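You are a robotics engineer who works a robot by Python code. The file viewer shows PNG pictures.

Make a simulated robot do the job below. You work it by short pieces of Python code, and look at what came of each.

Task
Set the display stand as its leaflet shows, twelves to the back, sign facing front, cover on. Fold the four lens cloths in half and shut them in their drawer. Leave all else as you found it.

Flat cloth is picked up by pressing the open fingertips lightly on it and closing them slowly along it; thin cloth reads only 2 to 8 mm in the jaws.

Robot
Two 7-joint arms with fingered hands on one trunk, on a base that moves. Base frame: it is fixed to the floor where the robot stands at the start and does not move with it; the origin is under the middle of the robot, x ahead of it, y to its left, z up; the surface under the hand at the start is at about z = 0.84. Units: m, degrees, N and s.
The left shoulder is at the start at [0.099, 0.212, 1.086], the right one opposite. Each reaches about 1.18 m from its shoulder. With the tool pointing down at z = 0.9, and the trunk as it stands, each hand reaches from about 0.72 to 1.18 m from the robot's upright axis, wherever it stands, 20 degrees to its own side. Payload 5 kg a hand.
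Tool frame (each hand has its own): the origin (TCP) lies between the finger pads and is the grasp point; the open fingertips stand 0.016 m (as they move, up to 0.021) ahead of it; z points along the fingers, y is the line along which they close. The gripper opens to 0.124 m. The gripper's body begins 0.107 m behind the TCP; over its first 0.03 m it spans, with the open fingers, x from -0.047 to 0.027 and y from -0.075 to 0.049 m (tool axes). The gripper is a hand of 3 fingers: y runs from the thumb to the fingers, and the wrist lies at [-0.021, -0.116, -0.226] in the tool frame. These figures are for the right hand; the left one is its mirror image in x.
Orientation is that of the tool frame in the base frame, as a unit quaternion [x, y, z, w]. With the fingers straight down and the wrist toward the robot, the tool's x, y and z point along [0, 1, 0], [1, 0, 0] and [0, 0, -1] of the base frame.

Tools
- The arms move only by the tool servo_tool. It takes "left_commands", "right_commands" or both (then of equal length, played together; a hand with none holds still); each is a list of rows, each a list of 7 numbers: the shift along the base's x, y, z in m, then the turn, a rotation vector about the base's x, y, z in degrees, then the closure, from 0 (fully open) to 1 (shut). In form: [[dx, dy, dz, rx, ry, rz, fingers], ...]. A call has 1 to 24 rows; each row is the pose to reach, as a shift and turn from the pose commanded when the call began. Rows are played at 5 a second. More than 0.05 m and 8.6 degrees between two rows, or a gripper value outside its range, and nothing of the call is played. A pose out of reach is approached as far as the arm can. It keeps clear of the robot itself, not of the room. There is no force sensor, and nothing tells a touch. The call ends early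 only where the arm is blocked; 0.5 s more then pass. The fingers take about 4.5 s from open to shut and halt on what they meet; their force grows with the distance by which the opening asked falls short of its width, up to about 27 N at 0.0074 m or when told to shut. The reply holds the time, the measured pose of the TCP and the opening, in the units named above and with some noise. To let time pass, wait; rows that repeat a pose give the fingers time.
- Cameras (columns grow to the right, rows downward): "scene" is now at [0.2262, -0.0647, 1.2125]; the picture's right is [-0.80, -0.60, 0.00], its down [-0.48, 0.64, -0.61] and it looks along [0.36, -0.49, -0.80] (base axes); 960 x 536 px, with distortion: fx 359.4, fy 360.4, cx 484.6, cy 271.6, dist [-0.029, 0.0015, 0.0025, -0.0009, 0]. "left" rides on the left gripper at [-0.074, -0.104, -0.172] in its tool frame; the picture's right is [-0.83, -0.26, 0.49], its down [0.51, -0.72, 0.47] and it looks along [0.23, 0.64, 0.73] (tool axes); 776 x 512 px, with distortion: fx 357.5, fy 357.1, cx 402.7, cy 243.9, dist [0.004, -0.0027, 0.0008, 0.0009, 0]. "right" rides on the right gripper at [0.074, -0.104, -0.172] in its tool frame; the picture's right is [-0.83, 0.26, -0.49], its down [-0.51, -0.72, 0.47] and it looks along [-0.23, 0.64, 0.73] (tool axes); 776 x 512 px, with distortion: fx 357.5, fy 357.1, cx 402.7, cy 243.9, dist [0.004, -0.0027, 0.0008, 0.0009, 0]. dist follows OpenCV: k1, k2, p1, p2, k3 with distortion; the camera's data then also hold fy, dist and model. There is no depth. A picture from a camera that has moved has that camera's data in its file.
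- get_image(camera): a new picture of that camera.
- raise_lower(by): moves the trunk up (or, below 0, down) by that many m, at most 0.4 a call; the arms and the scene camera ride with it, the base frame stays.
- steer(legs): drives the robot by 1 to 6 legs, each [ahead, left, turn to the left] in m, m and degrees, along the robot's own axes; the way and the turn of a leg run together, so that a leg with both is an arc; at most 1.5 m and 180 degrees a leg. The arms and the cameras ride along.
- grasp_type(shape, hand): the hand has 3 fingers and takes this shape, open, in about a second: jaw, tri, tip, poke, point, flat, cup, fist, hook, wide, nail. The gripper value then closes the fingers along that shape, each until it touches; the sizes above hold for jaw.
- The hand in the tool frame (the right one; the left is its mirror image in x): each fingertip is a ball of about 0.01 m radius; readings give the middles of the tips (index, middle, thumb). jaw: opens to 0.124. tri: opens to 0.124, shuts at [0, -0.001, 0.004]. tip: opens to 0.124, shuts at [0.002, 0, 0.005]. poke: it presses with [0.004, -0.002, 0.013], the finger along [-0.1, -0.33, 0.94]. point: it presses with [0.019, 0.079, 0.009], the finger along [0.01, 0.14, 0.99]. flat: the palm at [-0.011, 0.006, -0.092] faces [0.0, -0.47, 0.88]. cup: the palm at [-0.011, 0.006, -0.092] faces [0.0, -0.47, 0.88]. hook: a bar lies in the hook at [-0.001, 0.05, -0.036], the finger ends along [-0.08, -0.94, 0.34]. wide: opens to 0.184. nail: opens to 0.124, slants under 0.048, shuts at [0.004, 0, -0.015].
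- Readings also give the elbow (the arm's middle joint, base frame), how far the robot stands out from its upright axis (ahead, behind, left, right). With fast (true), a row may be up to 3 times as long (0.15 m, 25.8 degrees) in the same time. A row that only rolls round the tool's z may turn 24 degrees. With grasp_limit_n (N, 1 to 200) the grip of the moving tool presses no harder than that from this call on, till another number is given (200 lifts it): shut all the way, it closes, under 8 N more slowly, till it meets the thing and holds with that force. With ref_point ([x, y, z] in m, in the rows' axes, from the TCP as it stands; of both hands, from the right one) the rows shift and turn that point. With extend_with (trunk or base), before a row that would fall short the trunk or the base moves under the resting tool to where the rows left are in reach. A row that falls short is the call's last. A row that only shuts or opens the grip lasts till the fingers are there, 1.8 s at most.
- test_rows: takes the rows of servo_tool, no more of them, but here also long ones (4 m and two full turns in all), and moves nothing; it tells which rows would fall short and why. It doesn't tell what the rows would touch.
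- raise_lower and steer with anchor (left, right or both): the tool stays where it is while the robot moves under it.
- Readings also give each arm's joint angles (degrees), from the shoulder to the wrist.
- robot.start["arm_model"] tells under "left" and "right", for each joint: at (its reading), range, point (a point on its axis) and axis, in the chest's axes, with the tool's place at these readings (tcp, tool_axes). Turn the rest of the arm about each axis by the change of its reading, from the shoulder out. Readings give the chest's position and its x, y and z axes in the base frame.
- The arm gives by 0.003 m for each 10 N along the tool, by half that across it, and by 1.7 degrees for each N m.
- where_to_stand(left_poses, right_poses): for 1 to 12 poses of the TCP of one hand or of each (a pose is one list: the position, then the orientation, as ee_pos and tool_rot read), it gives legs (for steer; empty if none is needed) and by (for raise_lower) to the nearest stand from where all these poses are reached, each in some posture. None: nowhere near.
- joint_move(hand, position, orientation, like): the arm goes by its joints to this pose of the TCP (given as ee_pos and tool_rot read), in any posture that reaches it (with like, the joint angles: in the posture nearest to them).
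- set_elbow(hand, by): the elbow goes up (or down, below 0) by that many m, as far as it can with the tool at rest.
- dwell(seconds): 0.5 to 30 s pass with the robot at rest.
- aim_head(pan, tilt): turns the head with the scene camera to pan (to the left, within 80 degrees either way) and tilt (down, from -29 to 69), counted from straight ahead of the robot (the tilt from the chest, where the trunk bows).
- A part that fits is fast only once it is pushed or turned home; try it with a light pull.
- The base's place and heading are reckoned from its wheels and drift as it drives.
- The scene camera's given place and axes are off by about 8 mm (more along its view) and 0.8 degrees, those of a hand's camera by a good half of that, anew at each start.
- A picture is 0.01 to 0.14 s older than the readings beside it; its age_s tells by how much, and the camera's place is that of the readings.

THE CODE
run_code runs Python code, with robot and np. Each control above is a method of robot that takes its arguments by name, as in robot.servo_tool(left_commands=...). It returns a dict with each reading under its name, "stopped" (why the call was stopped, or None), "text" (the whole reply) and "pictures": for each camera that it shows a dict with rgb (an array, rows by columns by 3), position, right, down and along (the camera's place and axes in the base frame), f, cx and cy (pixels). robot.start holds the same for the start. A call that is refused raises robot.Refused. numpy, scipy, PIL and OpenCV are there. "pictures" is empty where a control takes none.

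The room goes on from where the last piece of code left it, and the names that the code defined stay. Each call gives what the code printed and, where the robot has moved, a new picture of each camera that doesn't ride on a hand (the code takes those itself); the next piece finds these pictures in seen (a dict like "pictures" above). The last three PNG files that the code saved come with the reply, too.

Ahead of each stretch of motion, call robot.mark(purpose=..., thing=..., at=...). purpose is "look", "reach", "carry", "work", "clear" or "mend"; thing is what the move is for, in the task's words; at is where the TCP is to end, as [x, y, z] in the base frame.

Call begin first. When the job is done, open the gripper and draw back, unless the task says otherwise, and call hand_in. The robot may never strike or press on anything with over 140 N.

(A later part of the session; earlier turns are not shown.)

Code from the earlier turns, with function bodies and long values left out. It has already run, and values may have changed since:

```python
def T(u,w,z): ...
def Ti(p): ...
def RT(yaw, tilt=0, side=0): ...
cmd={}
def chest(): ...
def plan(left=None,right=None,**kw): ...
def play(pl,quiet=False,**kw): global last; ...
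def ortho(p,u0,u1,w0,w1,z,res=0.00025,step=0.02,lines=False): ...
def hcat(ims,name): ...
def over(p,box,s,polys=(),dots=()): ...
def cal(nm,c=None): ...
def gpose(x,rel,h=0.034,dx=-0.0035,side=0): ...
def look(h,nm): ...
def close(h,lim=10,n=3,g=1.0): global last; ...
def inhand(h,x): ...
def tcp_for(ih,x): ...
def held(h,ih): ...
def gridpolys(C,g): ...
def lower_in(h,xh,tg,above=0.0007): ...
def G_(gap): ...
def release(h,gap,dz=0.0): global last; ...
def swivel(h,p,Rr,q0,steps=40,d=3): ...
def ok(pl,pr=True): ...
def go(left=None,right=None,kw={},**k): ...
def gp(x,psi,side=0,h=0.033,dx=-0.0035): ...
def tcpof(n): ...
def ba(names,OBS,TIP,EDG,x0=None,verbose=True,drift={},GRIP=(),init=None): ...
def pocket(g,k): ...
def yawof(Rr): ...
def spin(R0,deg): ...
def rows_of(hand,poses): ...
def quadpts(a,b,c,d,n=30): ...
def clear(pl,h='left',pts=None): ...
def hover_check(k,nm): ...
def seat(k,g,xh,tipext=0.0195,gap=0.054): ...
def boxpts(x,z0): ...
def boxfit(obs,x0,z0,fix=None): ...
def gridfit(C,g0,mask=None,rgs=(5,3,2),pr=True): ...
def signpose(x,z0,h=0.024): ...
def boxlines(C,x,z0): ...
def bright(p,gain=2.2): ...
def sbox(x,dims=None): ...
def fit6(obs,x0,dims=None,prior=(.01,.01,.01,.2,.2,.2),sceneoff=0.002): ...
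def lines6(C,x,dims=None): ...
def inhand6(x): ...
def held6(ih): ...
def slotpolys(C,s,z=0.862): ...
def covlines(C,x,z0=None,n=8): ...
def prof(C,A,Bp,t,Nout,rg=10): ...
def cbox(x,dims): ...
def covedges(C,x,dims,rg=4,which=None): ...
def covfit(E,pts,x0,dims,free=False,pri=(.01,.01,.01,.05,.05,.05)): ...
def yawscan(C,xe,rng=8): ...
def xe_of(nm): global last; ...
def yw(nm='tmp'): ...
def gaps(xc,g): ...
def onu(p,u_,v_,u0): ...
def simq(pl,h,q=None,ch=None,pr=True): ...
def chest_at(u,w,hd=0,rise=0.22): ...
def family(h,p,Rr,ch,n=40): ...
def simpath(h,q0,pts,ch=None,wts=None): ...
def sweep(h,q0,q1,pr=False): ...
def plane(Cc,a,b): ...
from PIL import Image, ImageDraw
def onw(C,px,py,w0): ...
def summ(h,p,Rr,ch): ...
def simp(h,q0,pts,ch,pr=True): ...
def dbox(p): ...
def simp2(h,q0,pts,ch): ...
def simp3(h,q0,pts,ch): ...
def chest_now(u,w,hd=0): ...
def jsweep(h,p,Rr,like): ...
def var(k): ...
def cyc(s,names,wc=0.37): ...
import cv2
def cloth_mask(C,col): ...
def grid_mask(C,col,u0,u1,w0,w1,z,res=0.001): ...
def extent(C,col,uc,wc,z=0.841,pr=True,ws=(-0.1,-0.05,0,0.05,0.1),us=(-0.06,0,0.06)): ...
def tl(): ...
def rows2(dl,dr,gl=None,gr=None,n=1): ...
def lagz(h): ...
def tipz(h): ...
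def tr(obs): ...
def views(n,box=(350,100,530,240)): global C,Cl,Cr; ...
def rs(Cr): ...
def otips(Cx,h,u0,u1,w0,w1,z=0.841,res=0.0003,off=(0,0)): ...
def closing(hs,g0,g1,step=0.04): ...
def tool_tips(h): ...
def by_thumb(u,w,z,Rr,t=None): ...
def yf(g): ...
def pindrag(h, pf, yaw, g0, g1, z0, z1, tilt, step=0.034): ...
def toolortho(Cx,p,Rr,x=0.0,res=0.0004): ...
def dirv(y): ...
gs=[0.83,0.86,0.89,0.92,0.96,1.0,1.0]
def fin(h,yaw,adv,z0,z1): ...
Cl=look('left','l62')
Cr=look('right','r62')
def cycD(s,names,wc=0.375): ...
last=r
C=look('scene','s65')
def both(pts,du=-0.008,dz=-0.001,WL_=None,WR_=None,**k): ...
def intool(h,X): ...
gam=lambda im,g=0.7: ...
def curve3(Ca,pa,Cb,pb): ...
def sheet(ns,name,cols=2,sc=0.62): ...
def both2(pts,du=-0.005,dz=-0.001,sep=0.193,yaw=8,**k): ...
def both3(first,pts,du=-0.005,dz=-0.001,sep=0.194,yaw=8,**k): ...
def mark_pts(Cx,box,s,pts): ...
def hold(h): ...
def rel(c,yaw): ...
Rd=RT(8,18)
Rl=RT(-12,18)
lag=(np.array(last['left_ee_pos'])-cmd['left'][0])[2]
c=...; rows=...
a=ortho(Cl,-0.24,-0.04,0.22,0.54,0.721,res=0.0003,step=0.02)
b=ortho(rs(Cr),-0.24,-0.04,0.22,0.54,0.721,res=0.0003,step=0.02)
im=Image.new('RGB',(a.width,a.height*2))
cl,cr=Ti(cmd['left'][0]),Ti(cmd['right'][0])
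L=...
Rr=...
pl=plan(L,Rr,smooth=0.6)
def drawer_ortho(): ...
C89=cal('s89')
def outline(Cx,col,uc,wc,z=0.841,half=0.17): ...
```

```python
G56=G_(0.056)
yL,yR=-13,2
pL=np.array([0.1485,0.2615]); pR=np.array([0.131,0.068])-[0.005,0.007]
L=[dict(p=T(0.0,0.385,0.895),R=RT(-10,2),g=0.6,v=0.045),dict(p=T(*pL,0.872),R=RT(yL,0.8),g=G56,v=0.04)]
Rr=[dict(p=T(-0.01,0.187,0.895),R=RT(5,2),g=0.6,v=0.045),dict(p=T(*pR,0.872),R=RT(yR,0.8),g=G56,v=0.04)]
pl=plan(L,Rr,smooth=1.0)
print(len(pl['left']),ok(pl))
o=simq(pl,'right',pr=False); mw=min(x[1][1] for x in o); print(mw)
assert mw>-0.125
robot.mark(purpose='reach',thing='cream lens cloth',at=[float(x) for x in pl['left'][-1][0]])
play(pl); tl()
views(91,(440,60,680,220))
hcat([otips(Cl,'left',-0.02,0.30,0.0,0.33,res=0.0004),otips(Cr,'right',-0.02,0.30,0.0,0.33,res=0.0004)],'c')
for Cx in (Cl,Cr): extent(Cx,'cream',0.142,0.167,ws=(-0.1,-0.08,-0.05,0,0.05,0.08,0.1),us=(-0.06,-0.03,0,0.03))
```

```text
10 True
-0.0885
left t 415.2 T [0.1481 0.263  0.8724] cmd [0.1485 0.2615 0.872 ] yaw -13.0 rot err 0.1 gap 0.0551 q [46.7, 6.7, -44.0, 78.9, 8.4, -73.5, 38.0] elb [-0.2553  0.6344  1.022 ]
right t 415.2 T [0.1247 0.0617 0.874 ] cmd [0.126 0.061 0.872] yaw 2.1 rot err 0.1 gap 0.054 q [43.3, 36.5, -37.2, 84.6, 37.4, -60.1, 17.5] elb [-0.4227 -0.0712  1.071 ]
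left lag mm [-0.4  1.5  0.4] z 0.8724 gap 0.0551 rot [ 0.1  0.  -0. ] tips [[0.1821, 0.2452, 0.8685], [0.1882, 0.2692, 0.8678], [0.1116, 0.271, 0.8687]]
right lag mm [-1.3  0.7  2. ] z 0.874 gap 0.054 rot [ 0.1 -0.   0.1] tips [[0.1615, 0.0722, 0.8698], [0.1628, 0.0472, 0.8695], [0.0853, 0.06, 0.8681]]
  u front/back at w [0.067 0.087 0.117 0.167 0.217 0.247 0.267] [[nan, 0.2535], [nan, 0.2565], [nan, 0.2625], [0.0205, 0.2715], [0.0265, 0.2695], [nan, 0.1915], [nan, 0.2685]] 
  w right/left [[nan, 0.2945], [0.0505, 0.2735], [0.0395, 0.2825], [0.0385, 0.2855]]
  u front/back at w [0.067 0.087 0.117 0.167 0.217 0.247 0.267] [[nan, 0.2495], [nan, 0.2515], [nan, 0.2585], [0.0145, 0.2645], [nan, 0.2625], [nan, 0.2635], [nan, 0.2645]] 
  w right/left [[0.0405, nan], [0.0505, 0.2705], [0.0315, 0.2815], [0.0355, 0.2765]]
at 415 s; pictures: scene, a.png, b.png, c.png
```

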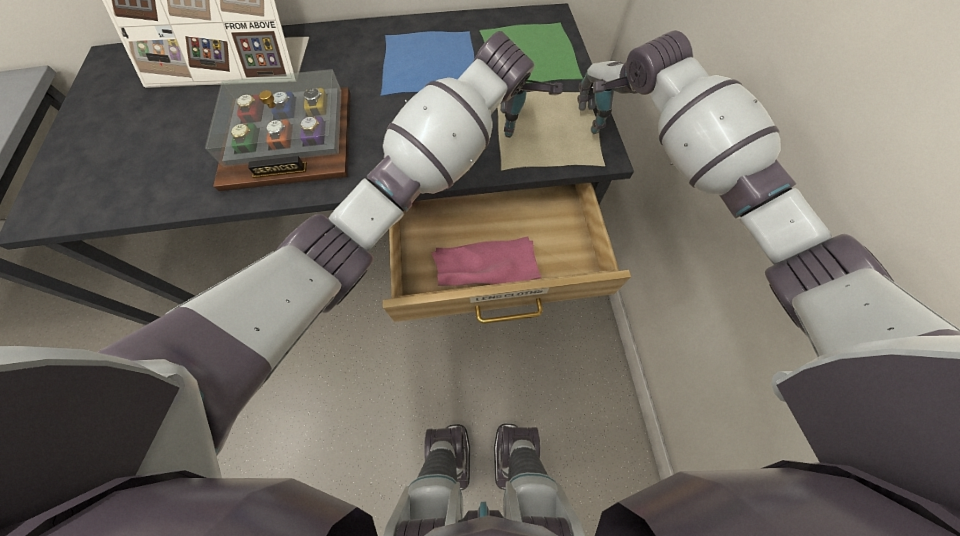

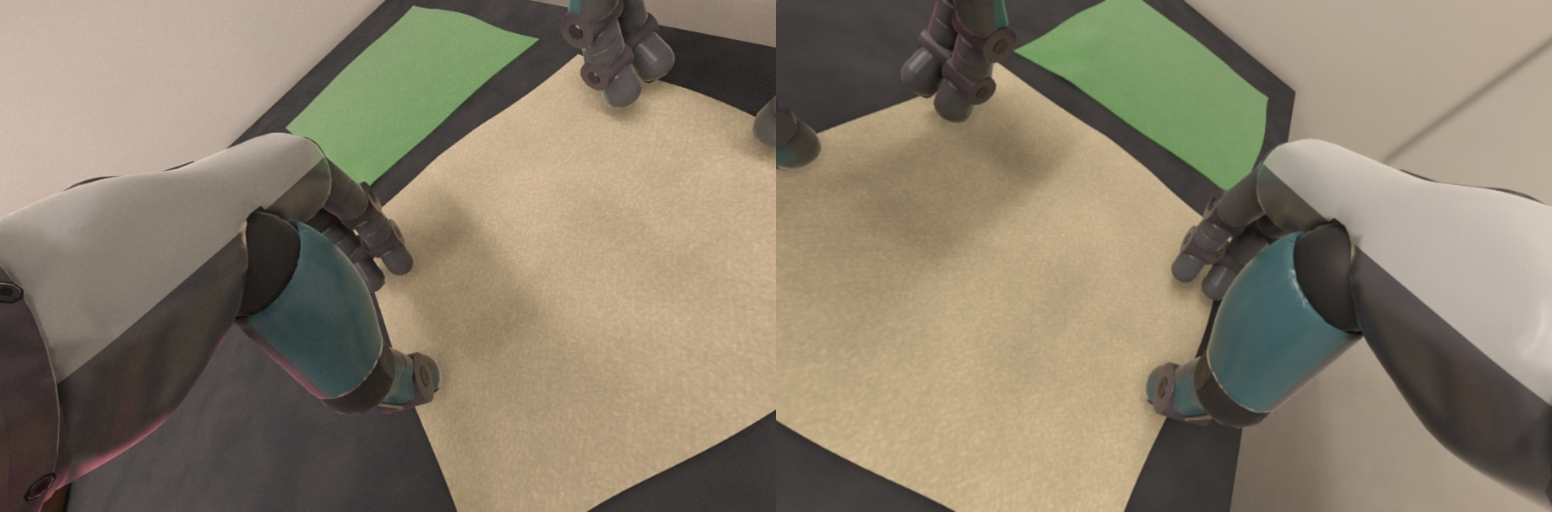

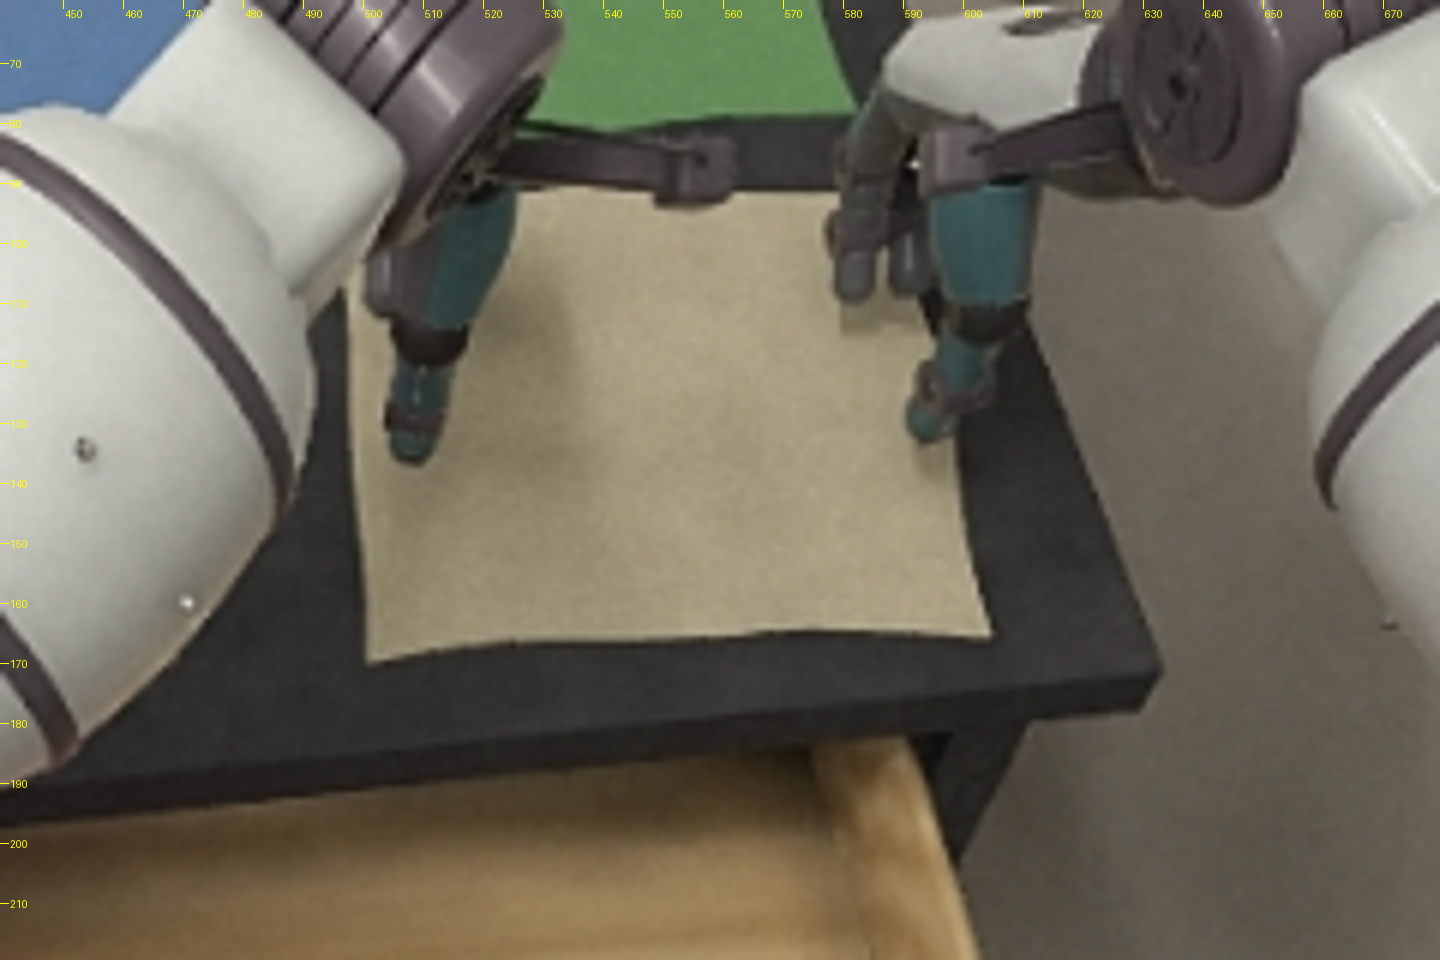

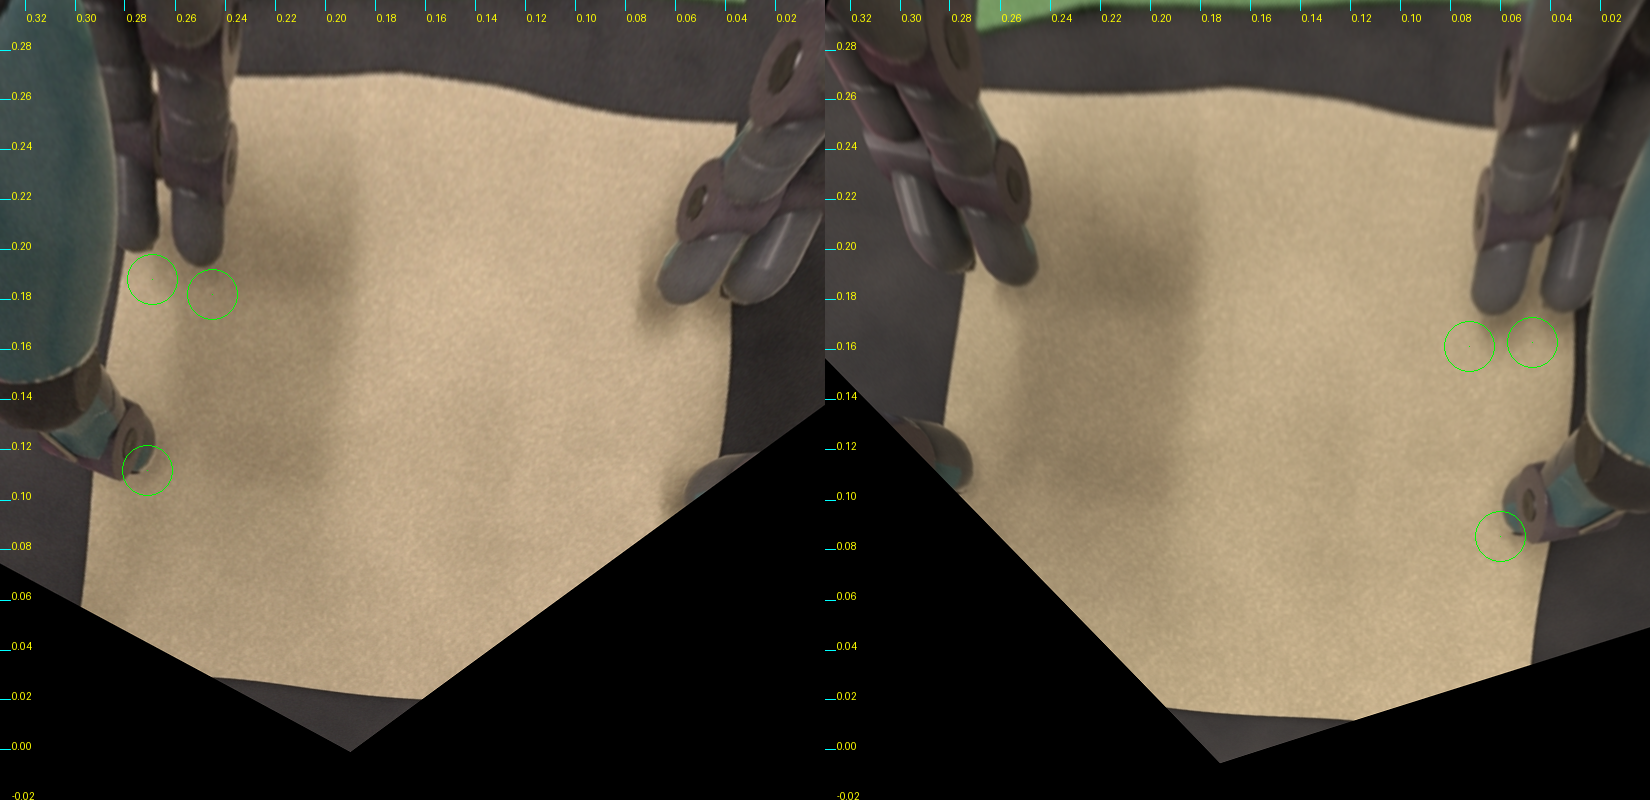

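```python
pL=np.array([0.1495,0.2575]); pR=np.array([0.127,0.065])
pl={'left':[(T(*pL,z),RT(yL,0.8),G56) for z in (0.862,0.855,0.8522)],'right':[(T(*pR,z),RT(yR,0.3),G56) for z in (0.861,0.854,0.851)]}
robot.mark(purpose='reach',thing='cream lens cloth',at=[float(x) for x in pl['left'][-1][0]])
play(pl,quiet=True,grasp_limit_n=16); tl()
```

```text
left lag mm [-1.   1.7  1.6] z 0.8538 gap 0.0554 rot [ 0.1  0.  -0. ] tips [[0.1825, 0.2414, 0.8499], [0.1886, 0.2653, 0.8492], [0.112, 0.2671, 0.8501]]
right lag mm [-0.9  0.7  2.4] z 0.8534 gap 0.0544 rot [ 0.1 -0.1  0.1] tips [[0.1629, 0.0762, 0.849], [0.1642, 0.0511, 0.8486], [0.0867, 0.064, 0.8478]]
at 416 s; pictures: scene
```

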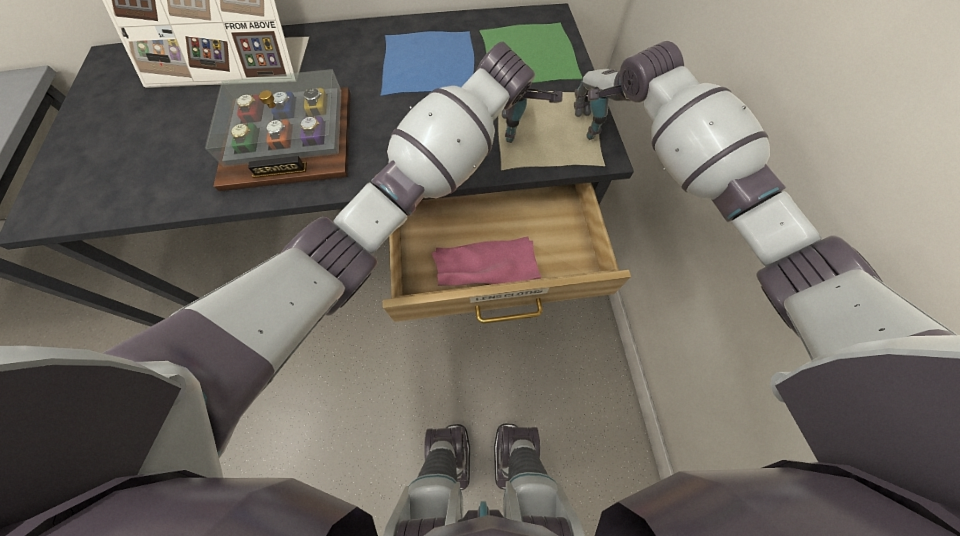

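```python
def pindrag2(pf,yaw,g0,g1,z0,z1,t0,t1,step=0.036):
    n=max(1,int(round((g1-g0)/step))); out=[]
    for i in range(1,n+1):
        s=i/n; g=g0+(g1-g0)*s; p=np.array(pf)-dirv(yaw)*yf(g)
        out.append((T(p[0],p[1],z0+(z1-z0)*s),RT(yaw,t0+(t1-t0)*s),g))
    return out
zL,zR=0.8517,0.8496
pfL=pL+dirv(yL)*yf(G56); pfR=pR+dirv(yR)*yf(G56)
pl={'left':[(T(*pL,zL),RT(yL,0.8),G56)]+pindrag2(pfL,yL,G56,0.80,zL,zL-0.001,0.8,2),'right':[(T(*pR,zR),RT(yR,0.3),G56)]+pindrag2(pfR,yR,G56,0.80,zR,zR-0.001,0.3,2)}
robot.mark(purpose='reach',thing='cream lens cloth',at=[float(x) for x in pl['left'][-1][0]])
play(pl,quiet=True,grasp_limit_n=16); tl()
views(92,(440,60,680,220))
hcat([gam(over(Cr,(40,60,240,210),4),1.3),gam(over(Cl,(576,40,776,190),4),1.3)],'c')
```

```text
left lag mm [-1.   1.5  1.8] z 0.8525 gap 0.0216 rot [-0.2  0.2 -0. ] tips [[0.1755, 0.2442, 0.8493], [0.1846, 0.2656, 0.8489], [0.148, 0.2574, 0.8511]]
right lag mm [0.  0.8 4.5] z 0.8531 gap 0.0256 rot [-0.1  0.1  0.1] tips [[0.1625, 0.0753, 0.8486], [0.1638, 0.0518, 0.8501], [0.1212, 0.0664, 0.8499]]
at 418 s; pictures: scene, a.png, b.png, c.png
```

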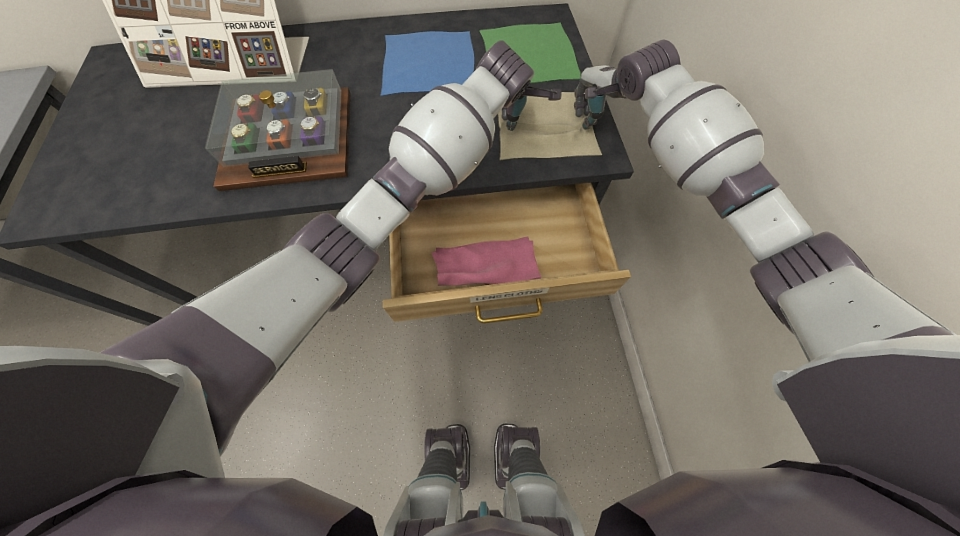

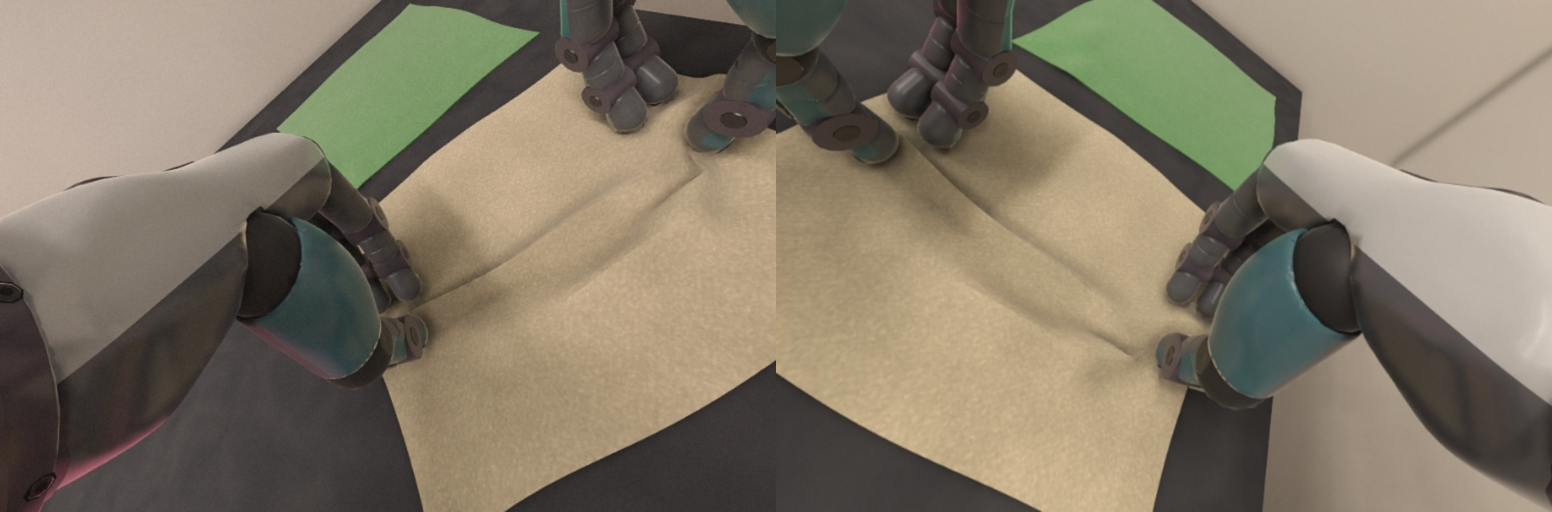

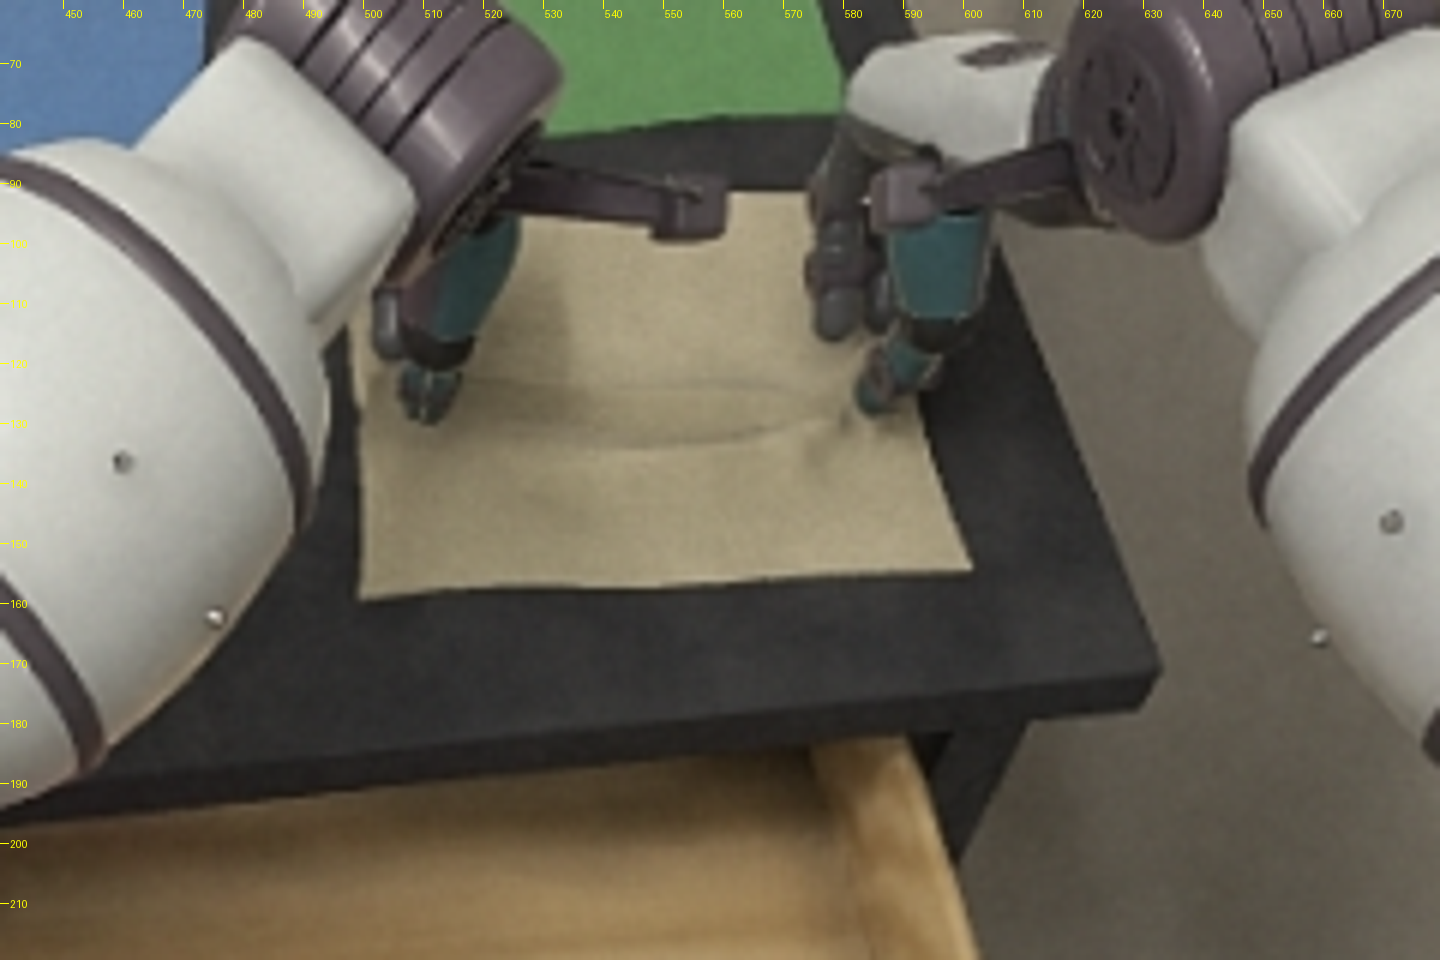

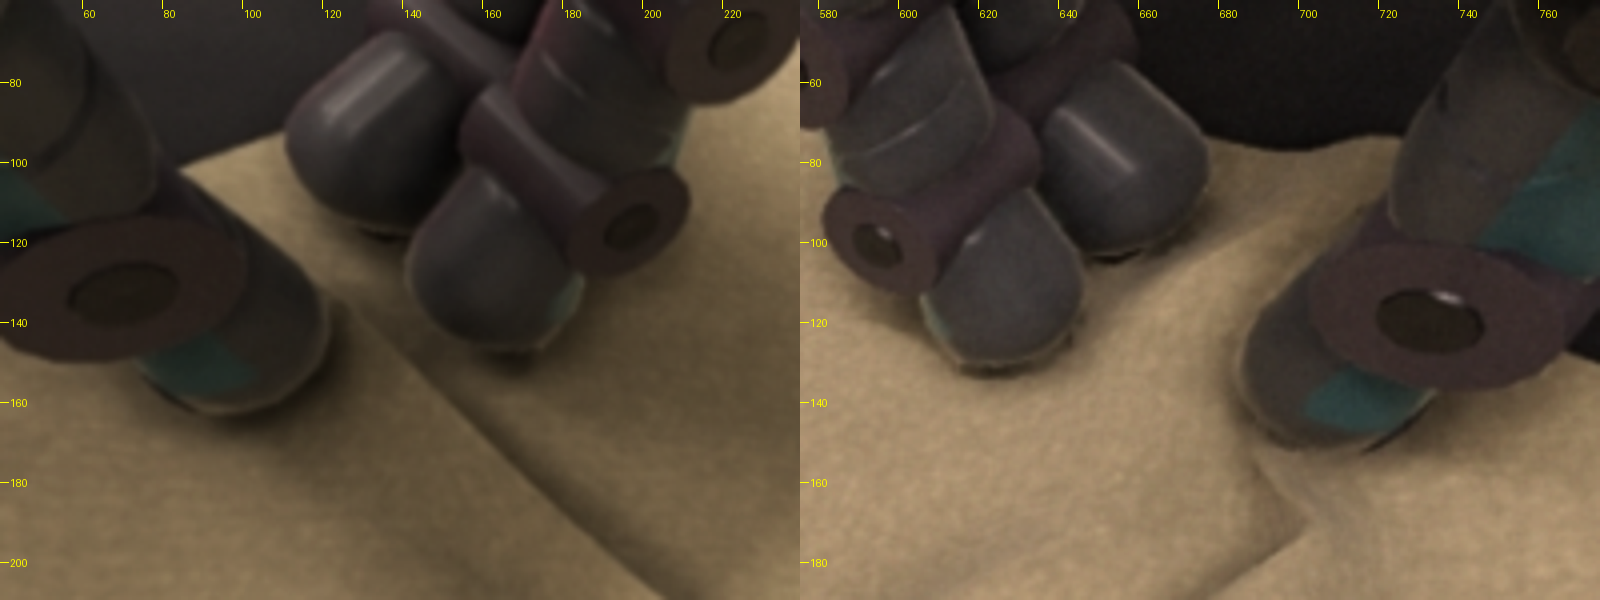

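```python
def con(im,lo=60,hi=220): return im.point(lambda v:int(np.clip((v-lo)/(hi-lo),0,1)*255))
con(over(Cl,(360,50,776,400),4)).save('a.png'); con(over(Cr,(40,70,450,420),4)).save('b.png'); con(over(C,(490,100,610,165),14),80,200).save('c.png')
```

```text
at 418 s; pictures: a.png, b.png, c.png
```

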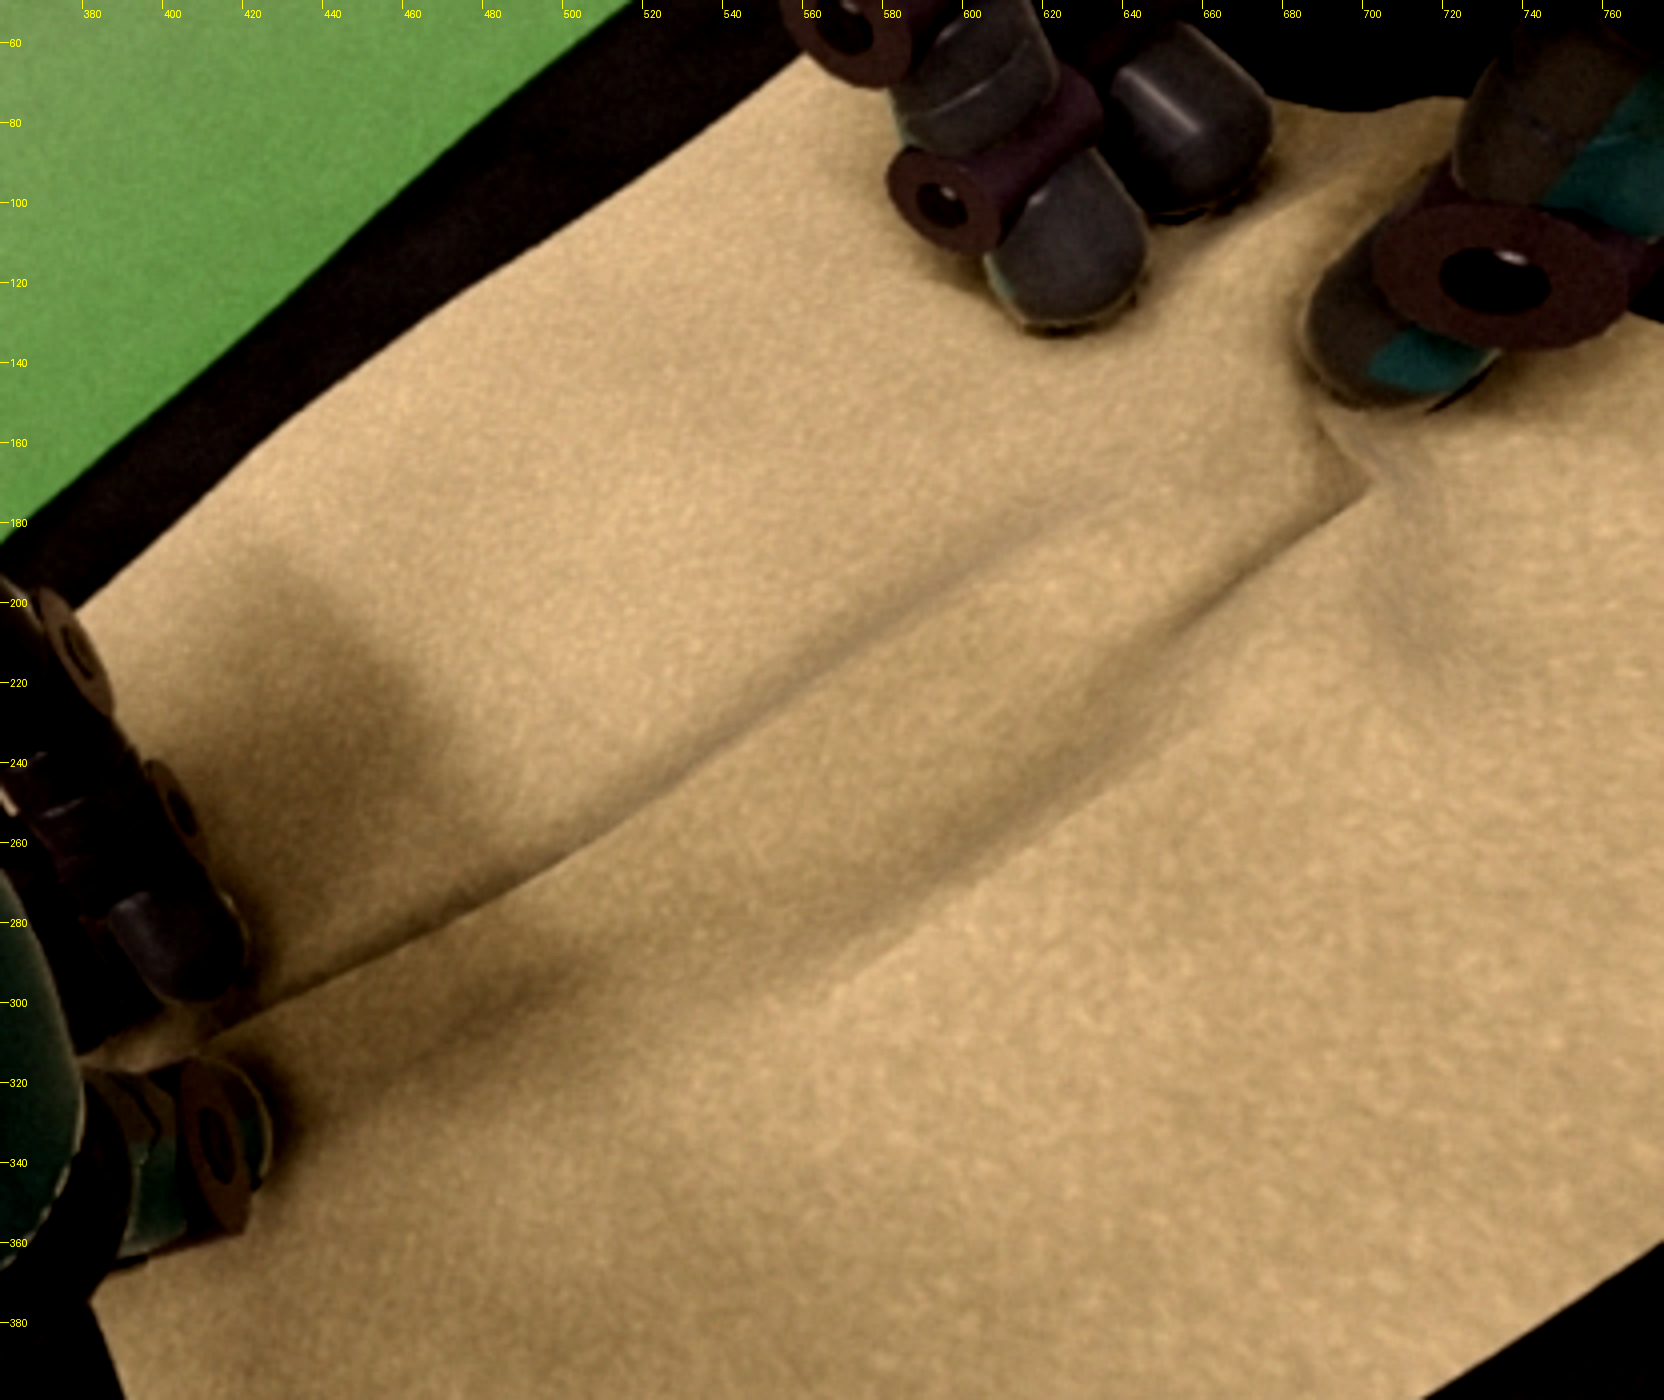

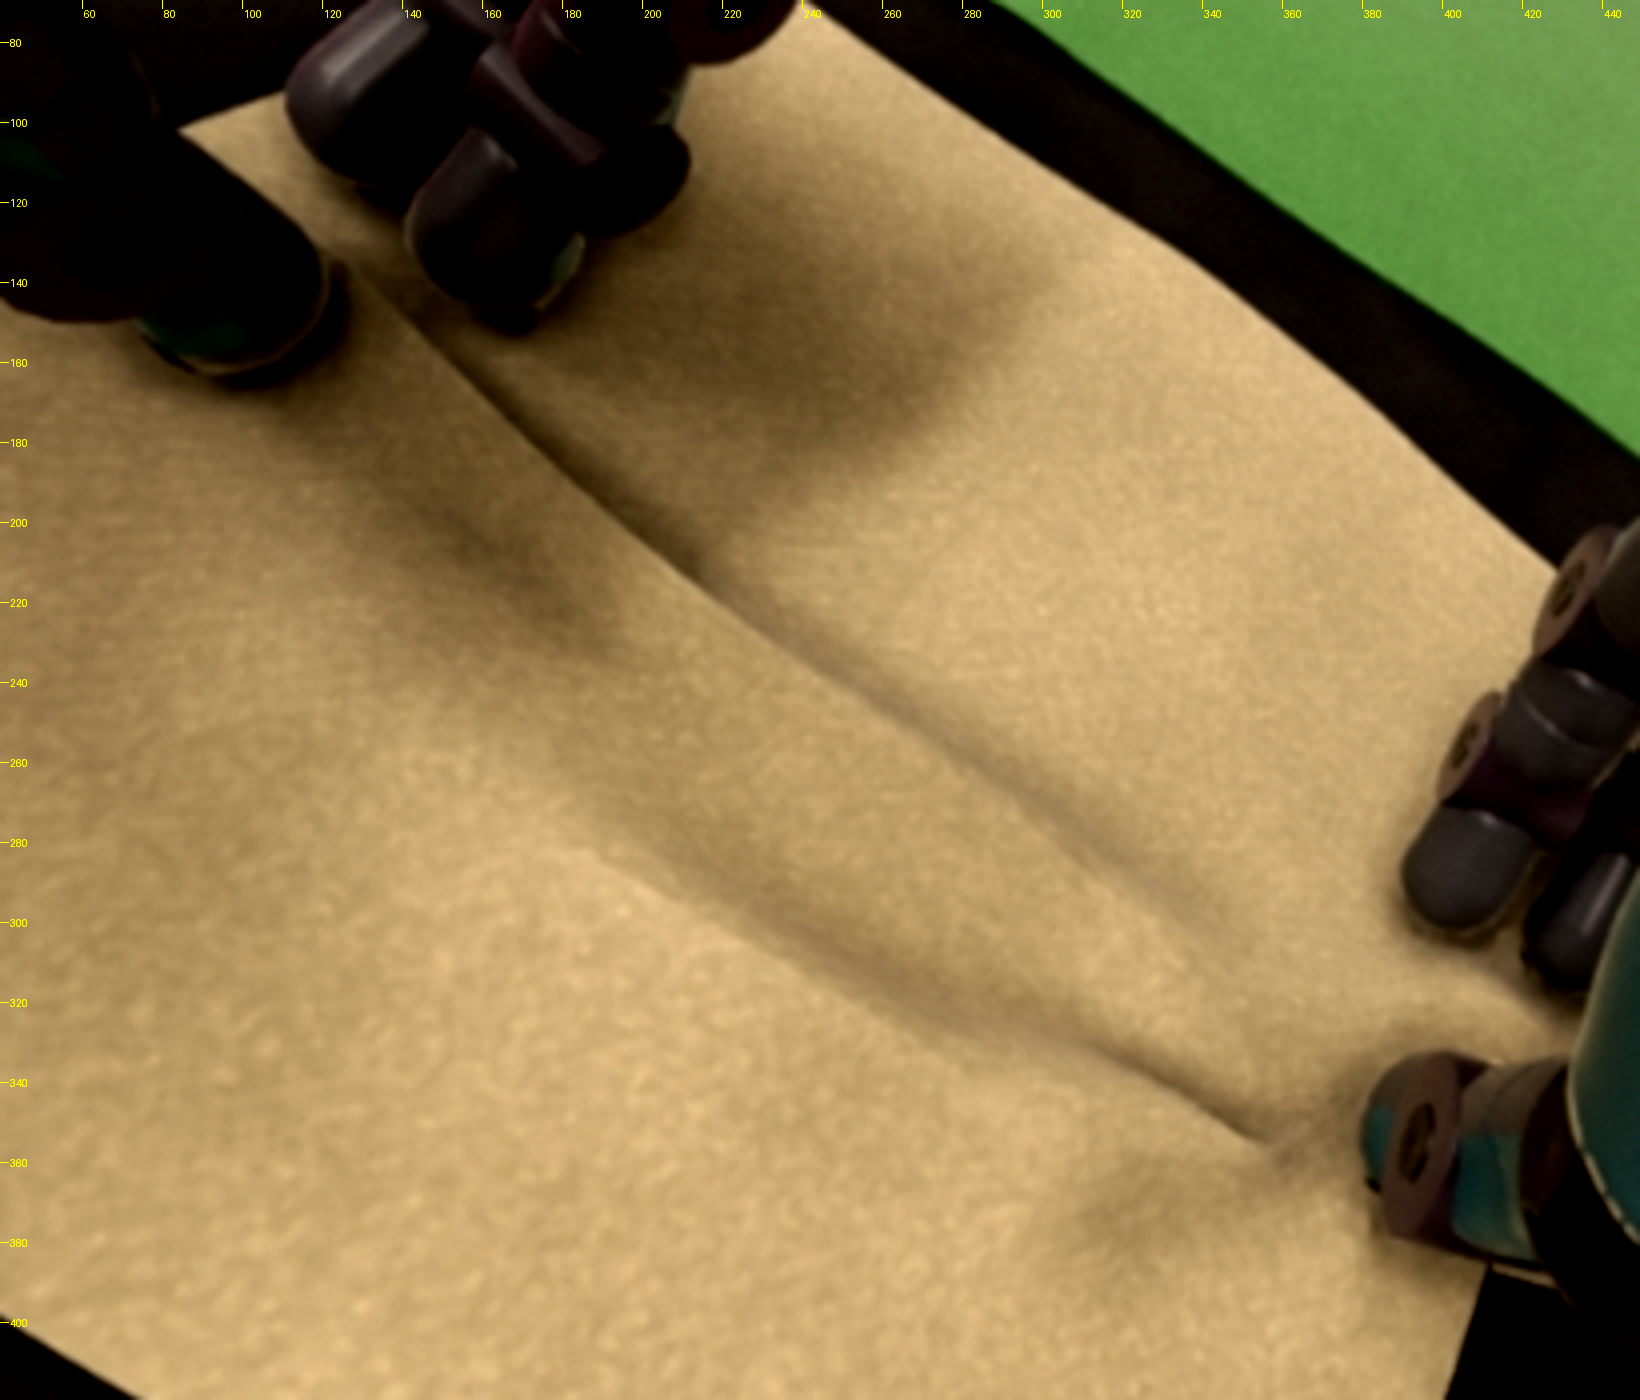

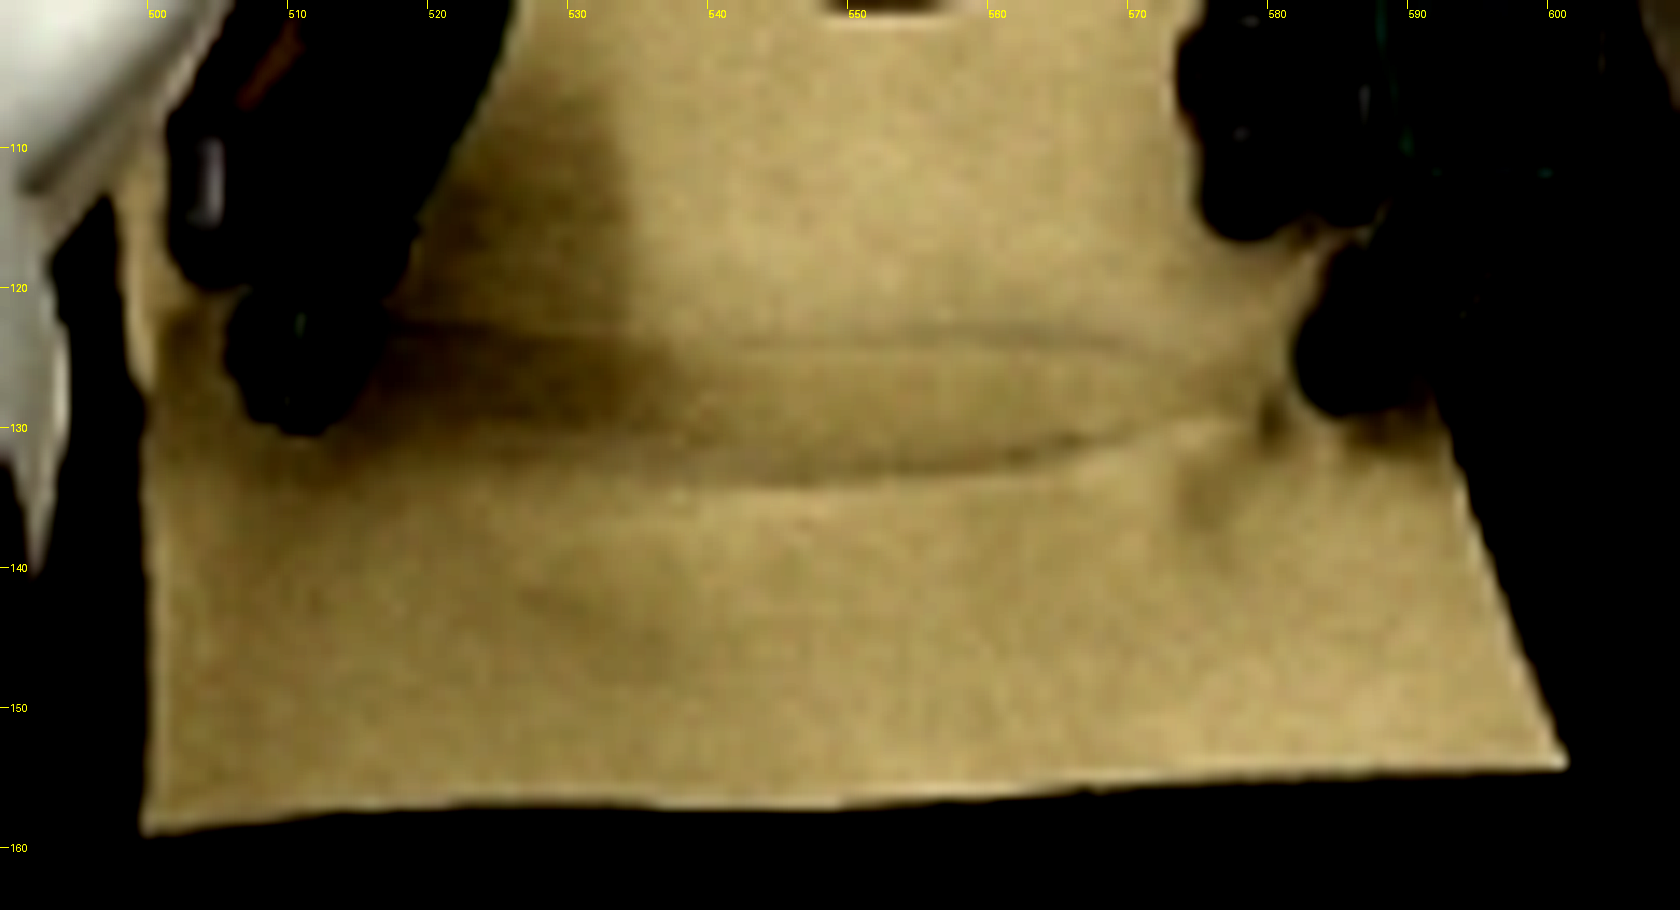

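```python
def fin2(h,yaw,adv,dw,z0,z1,t0,t1):
    c0=Ti(cmd[h][0])[:2]; out=[]
    for i,g in enumerate(gs):
        s=min(1,(i+1)/5); p=c0+dirv(yaw)*adv*s+np.array([0,dw*s])
        out.append((T(p[0],p[1],z0+(z1-z0)*min(1,(i+1)/3)),RT(yaw,t0+(t1-t0)*s),g))
    return out
pl={'left':fin2('left',yL,0.009,0.002,0.8507,0.8498,2,5),'right':fin2('right',yR,0.010,-0.002,0.8488,0.8488,2,5)}
robot.mark(purpose='reach',thing='cream lens cloth',at=[float(x) for x in pl['left'][-1][0]])
play(pl,quiet=True,grasp_limit_n=16); tl(); hold('left'); hold('right')
views(93,(440,60,680,220))
hcat([gam(over(Cr,(40,60,240,210),4),1.1),gam(over(Cl,(576,40,776,190),4),1.1)],'c')
```

```text
left lag mm [-0.7  1.2  1.7] z 0.8515 gap 0.0068 rot [ 0.1 -0.1 -0.1] tips [[0.1792, 0.2452, 0.8488], [0.1828, 0.2679, 0.8497], [0.1678, 0.2561, 0.851]]
right lag mm [-0.4  0.4  3.9] z 0.8527 gap 0.0086 rot [-0.2 -0.2  0.1] tips [[0.1622, 0.0735, 0.85], [0.1627, 0.0484, 0.8504], [0.1458, 0.0647, 0.8515]]
  left excess index 0.0006 middle 0.0025 gap 0.0068
  right excess index 0.0034 middle 0.0069 gap 0.0086
at 421 s; pictures: scene, a.png, b.png, c.png
```

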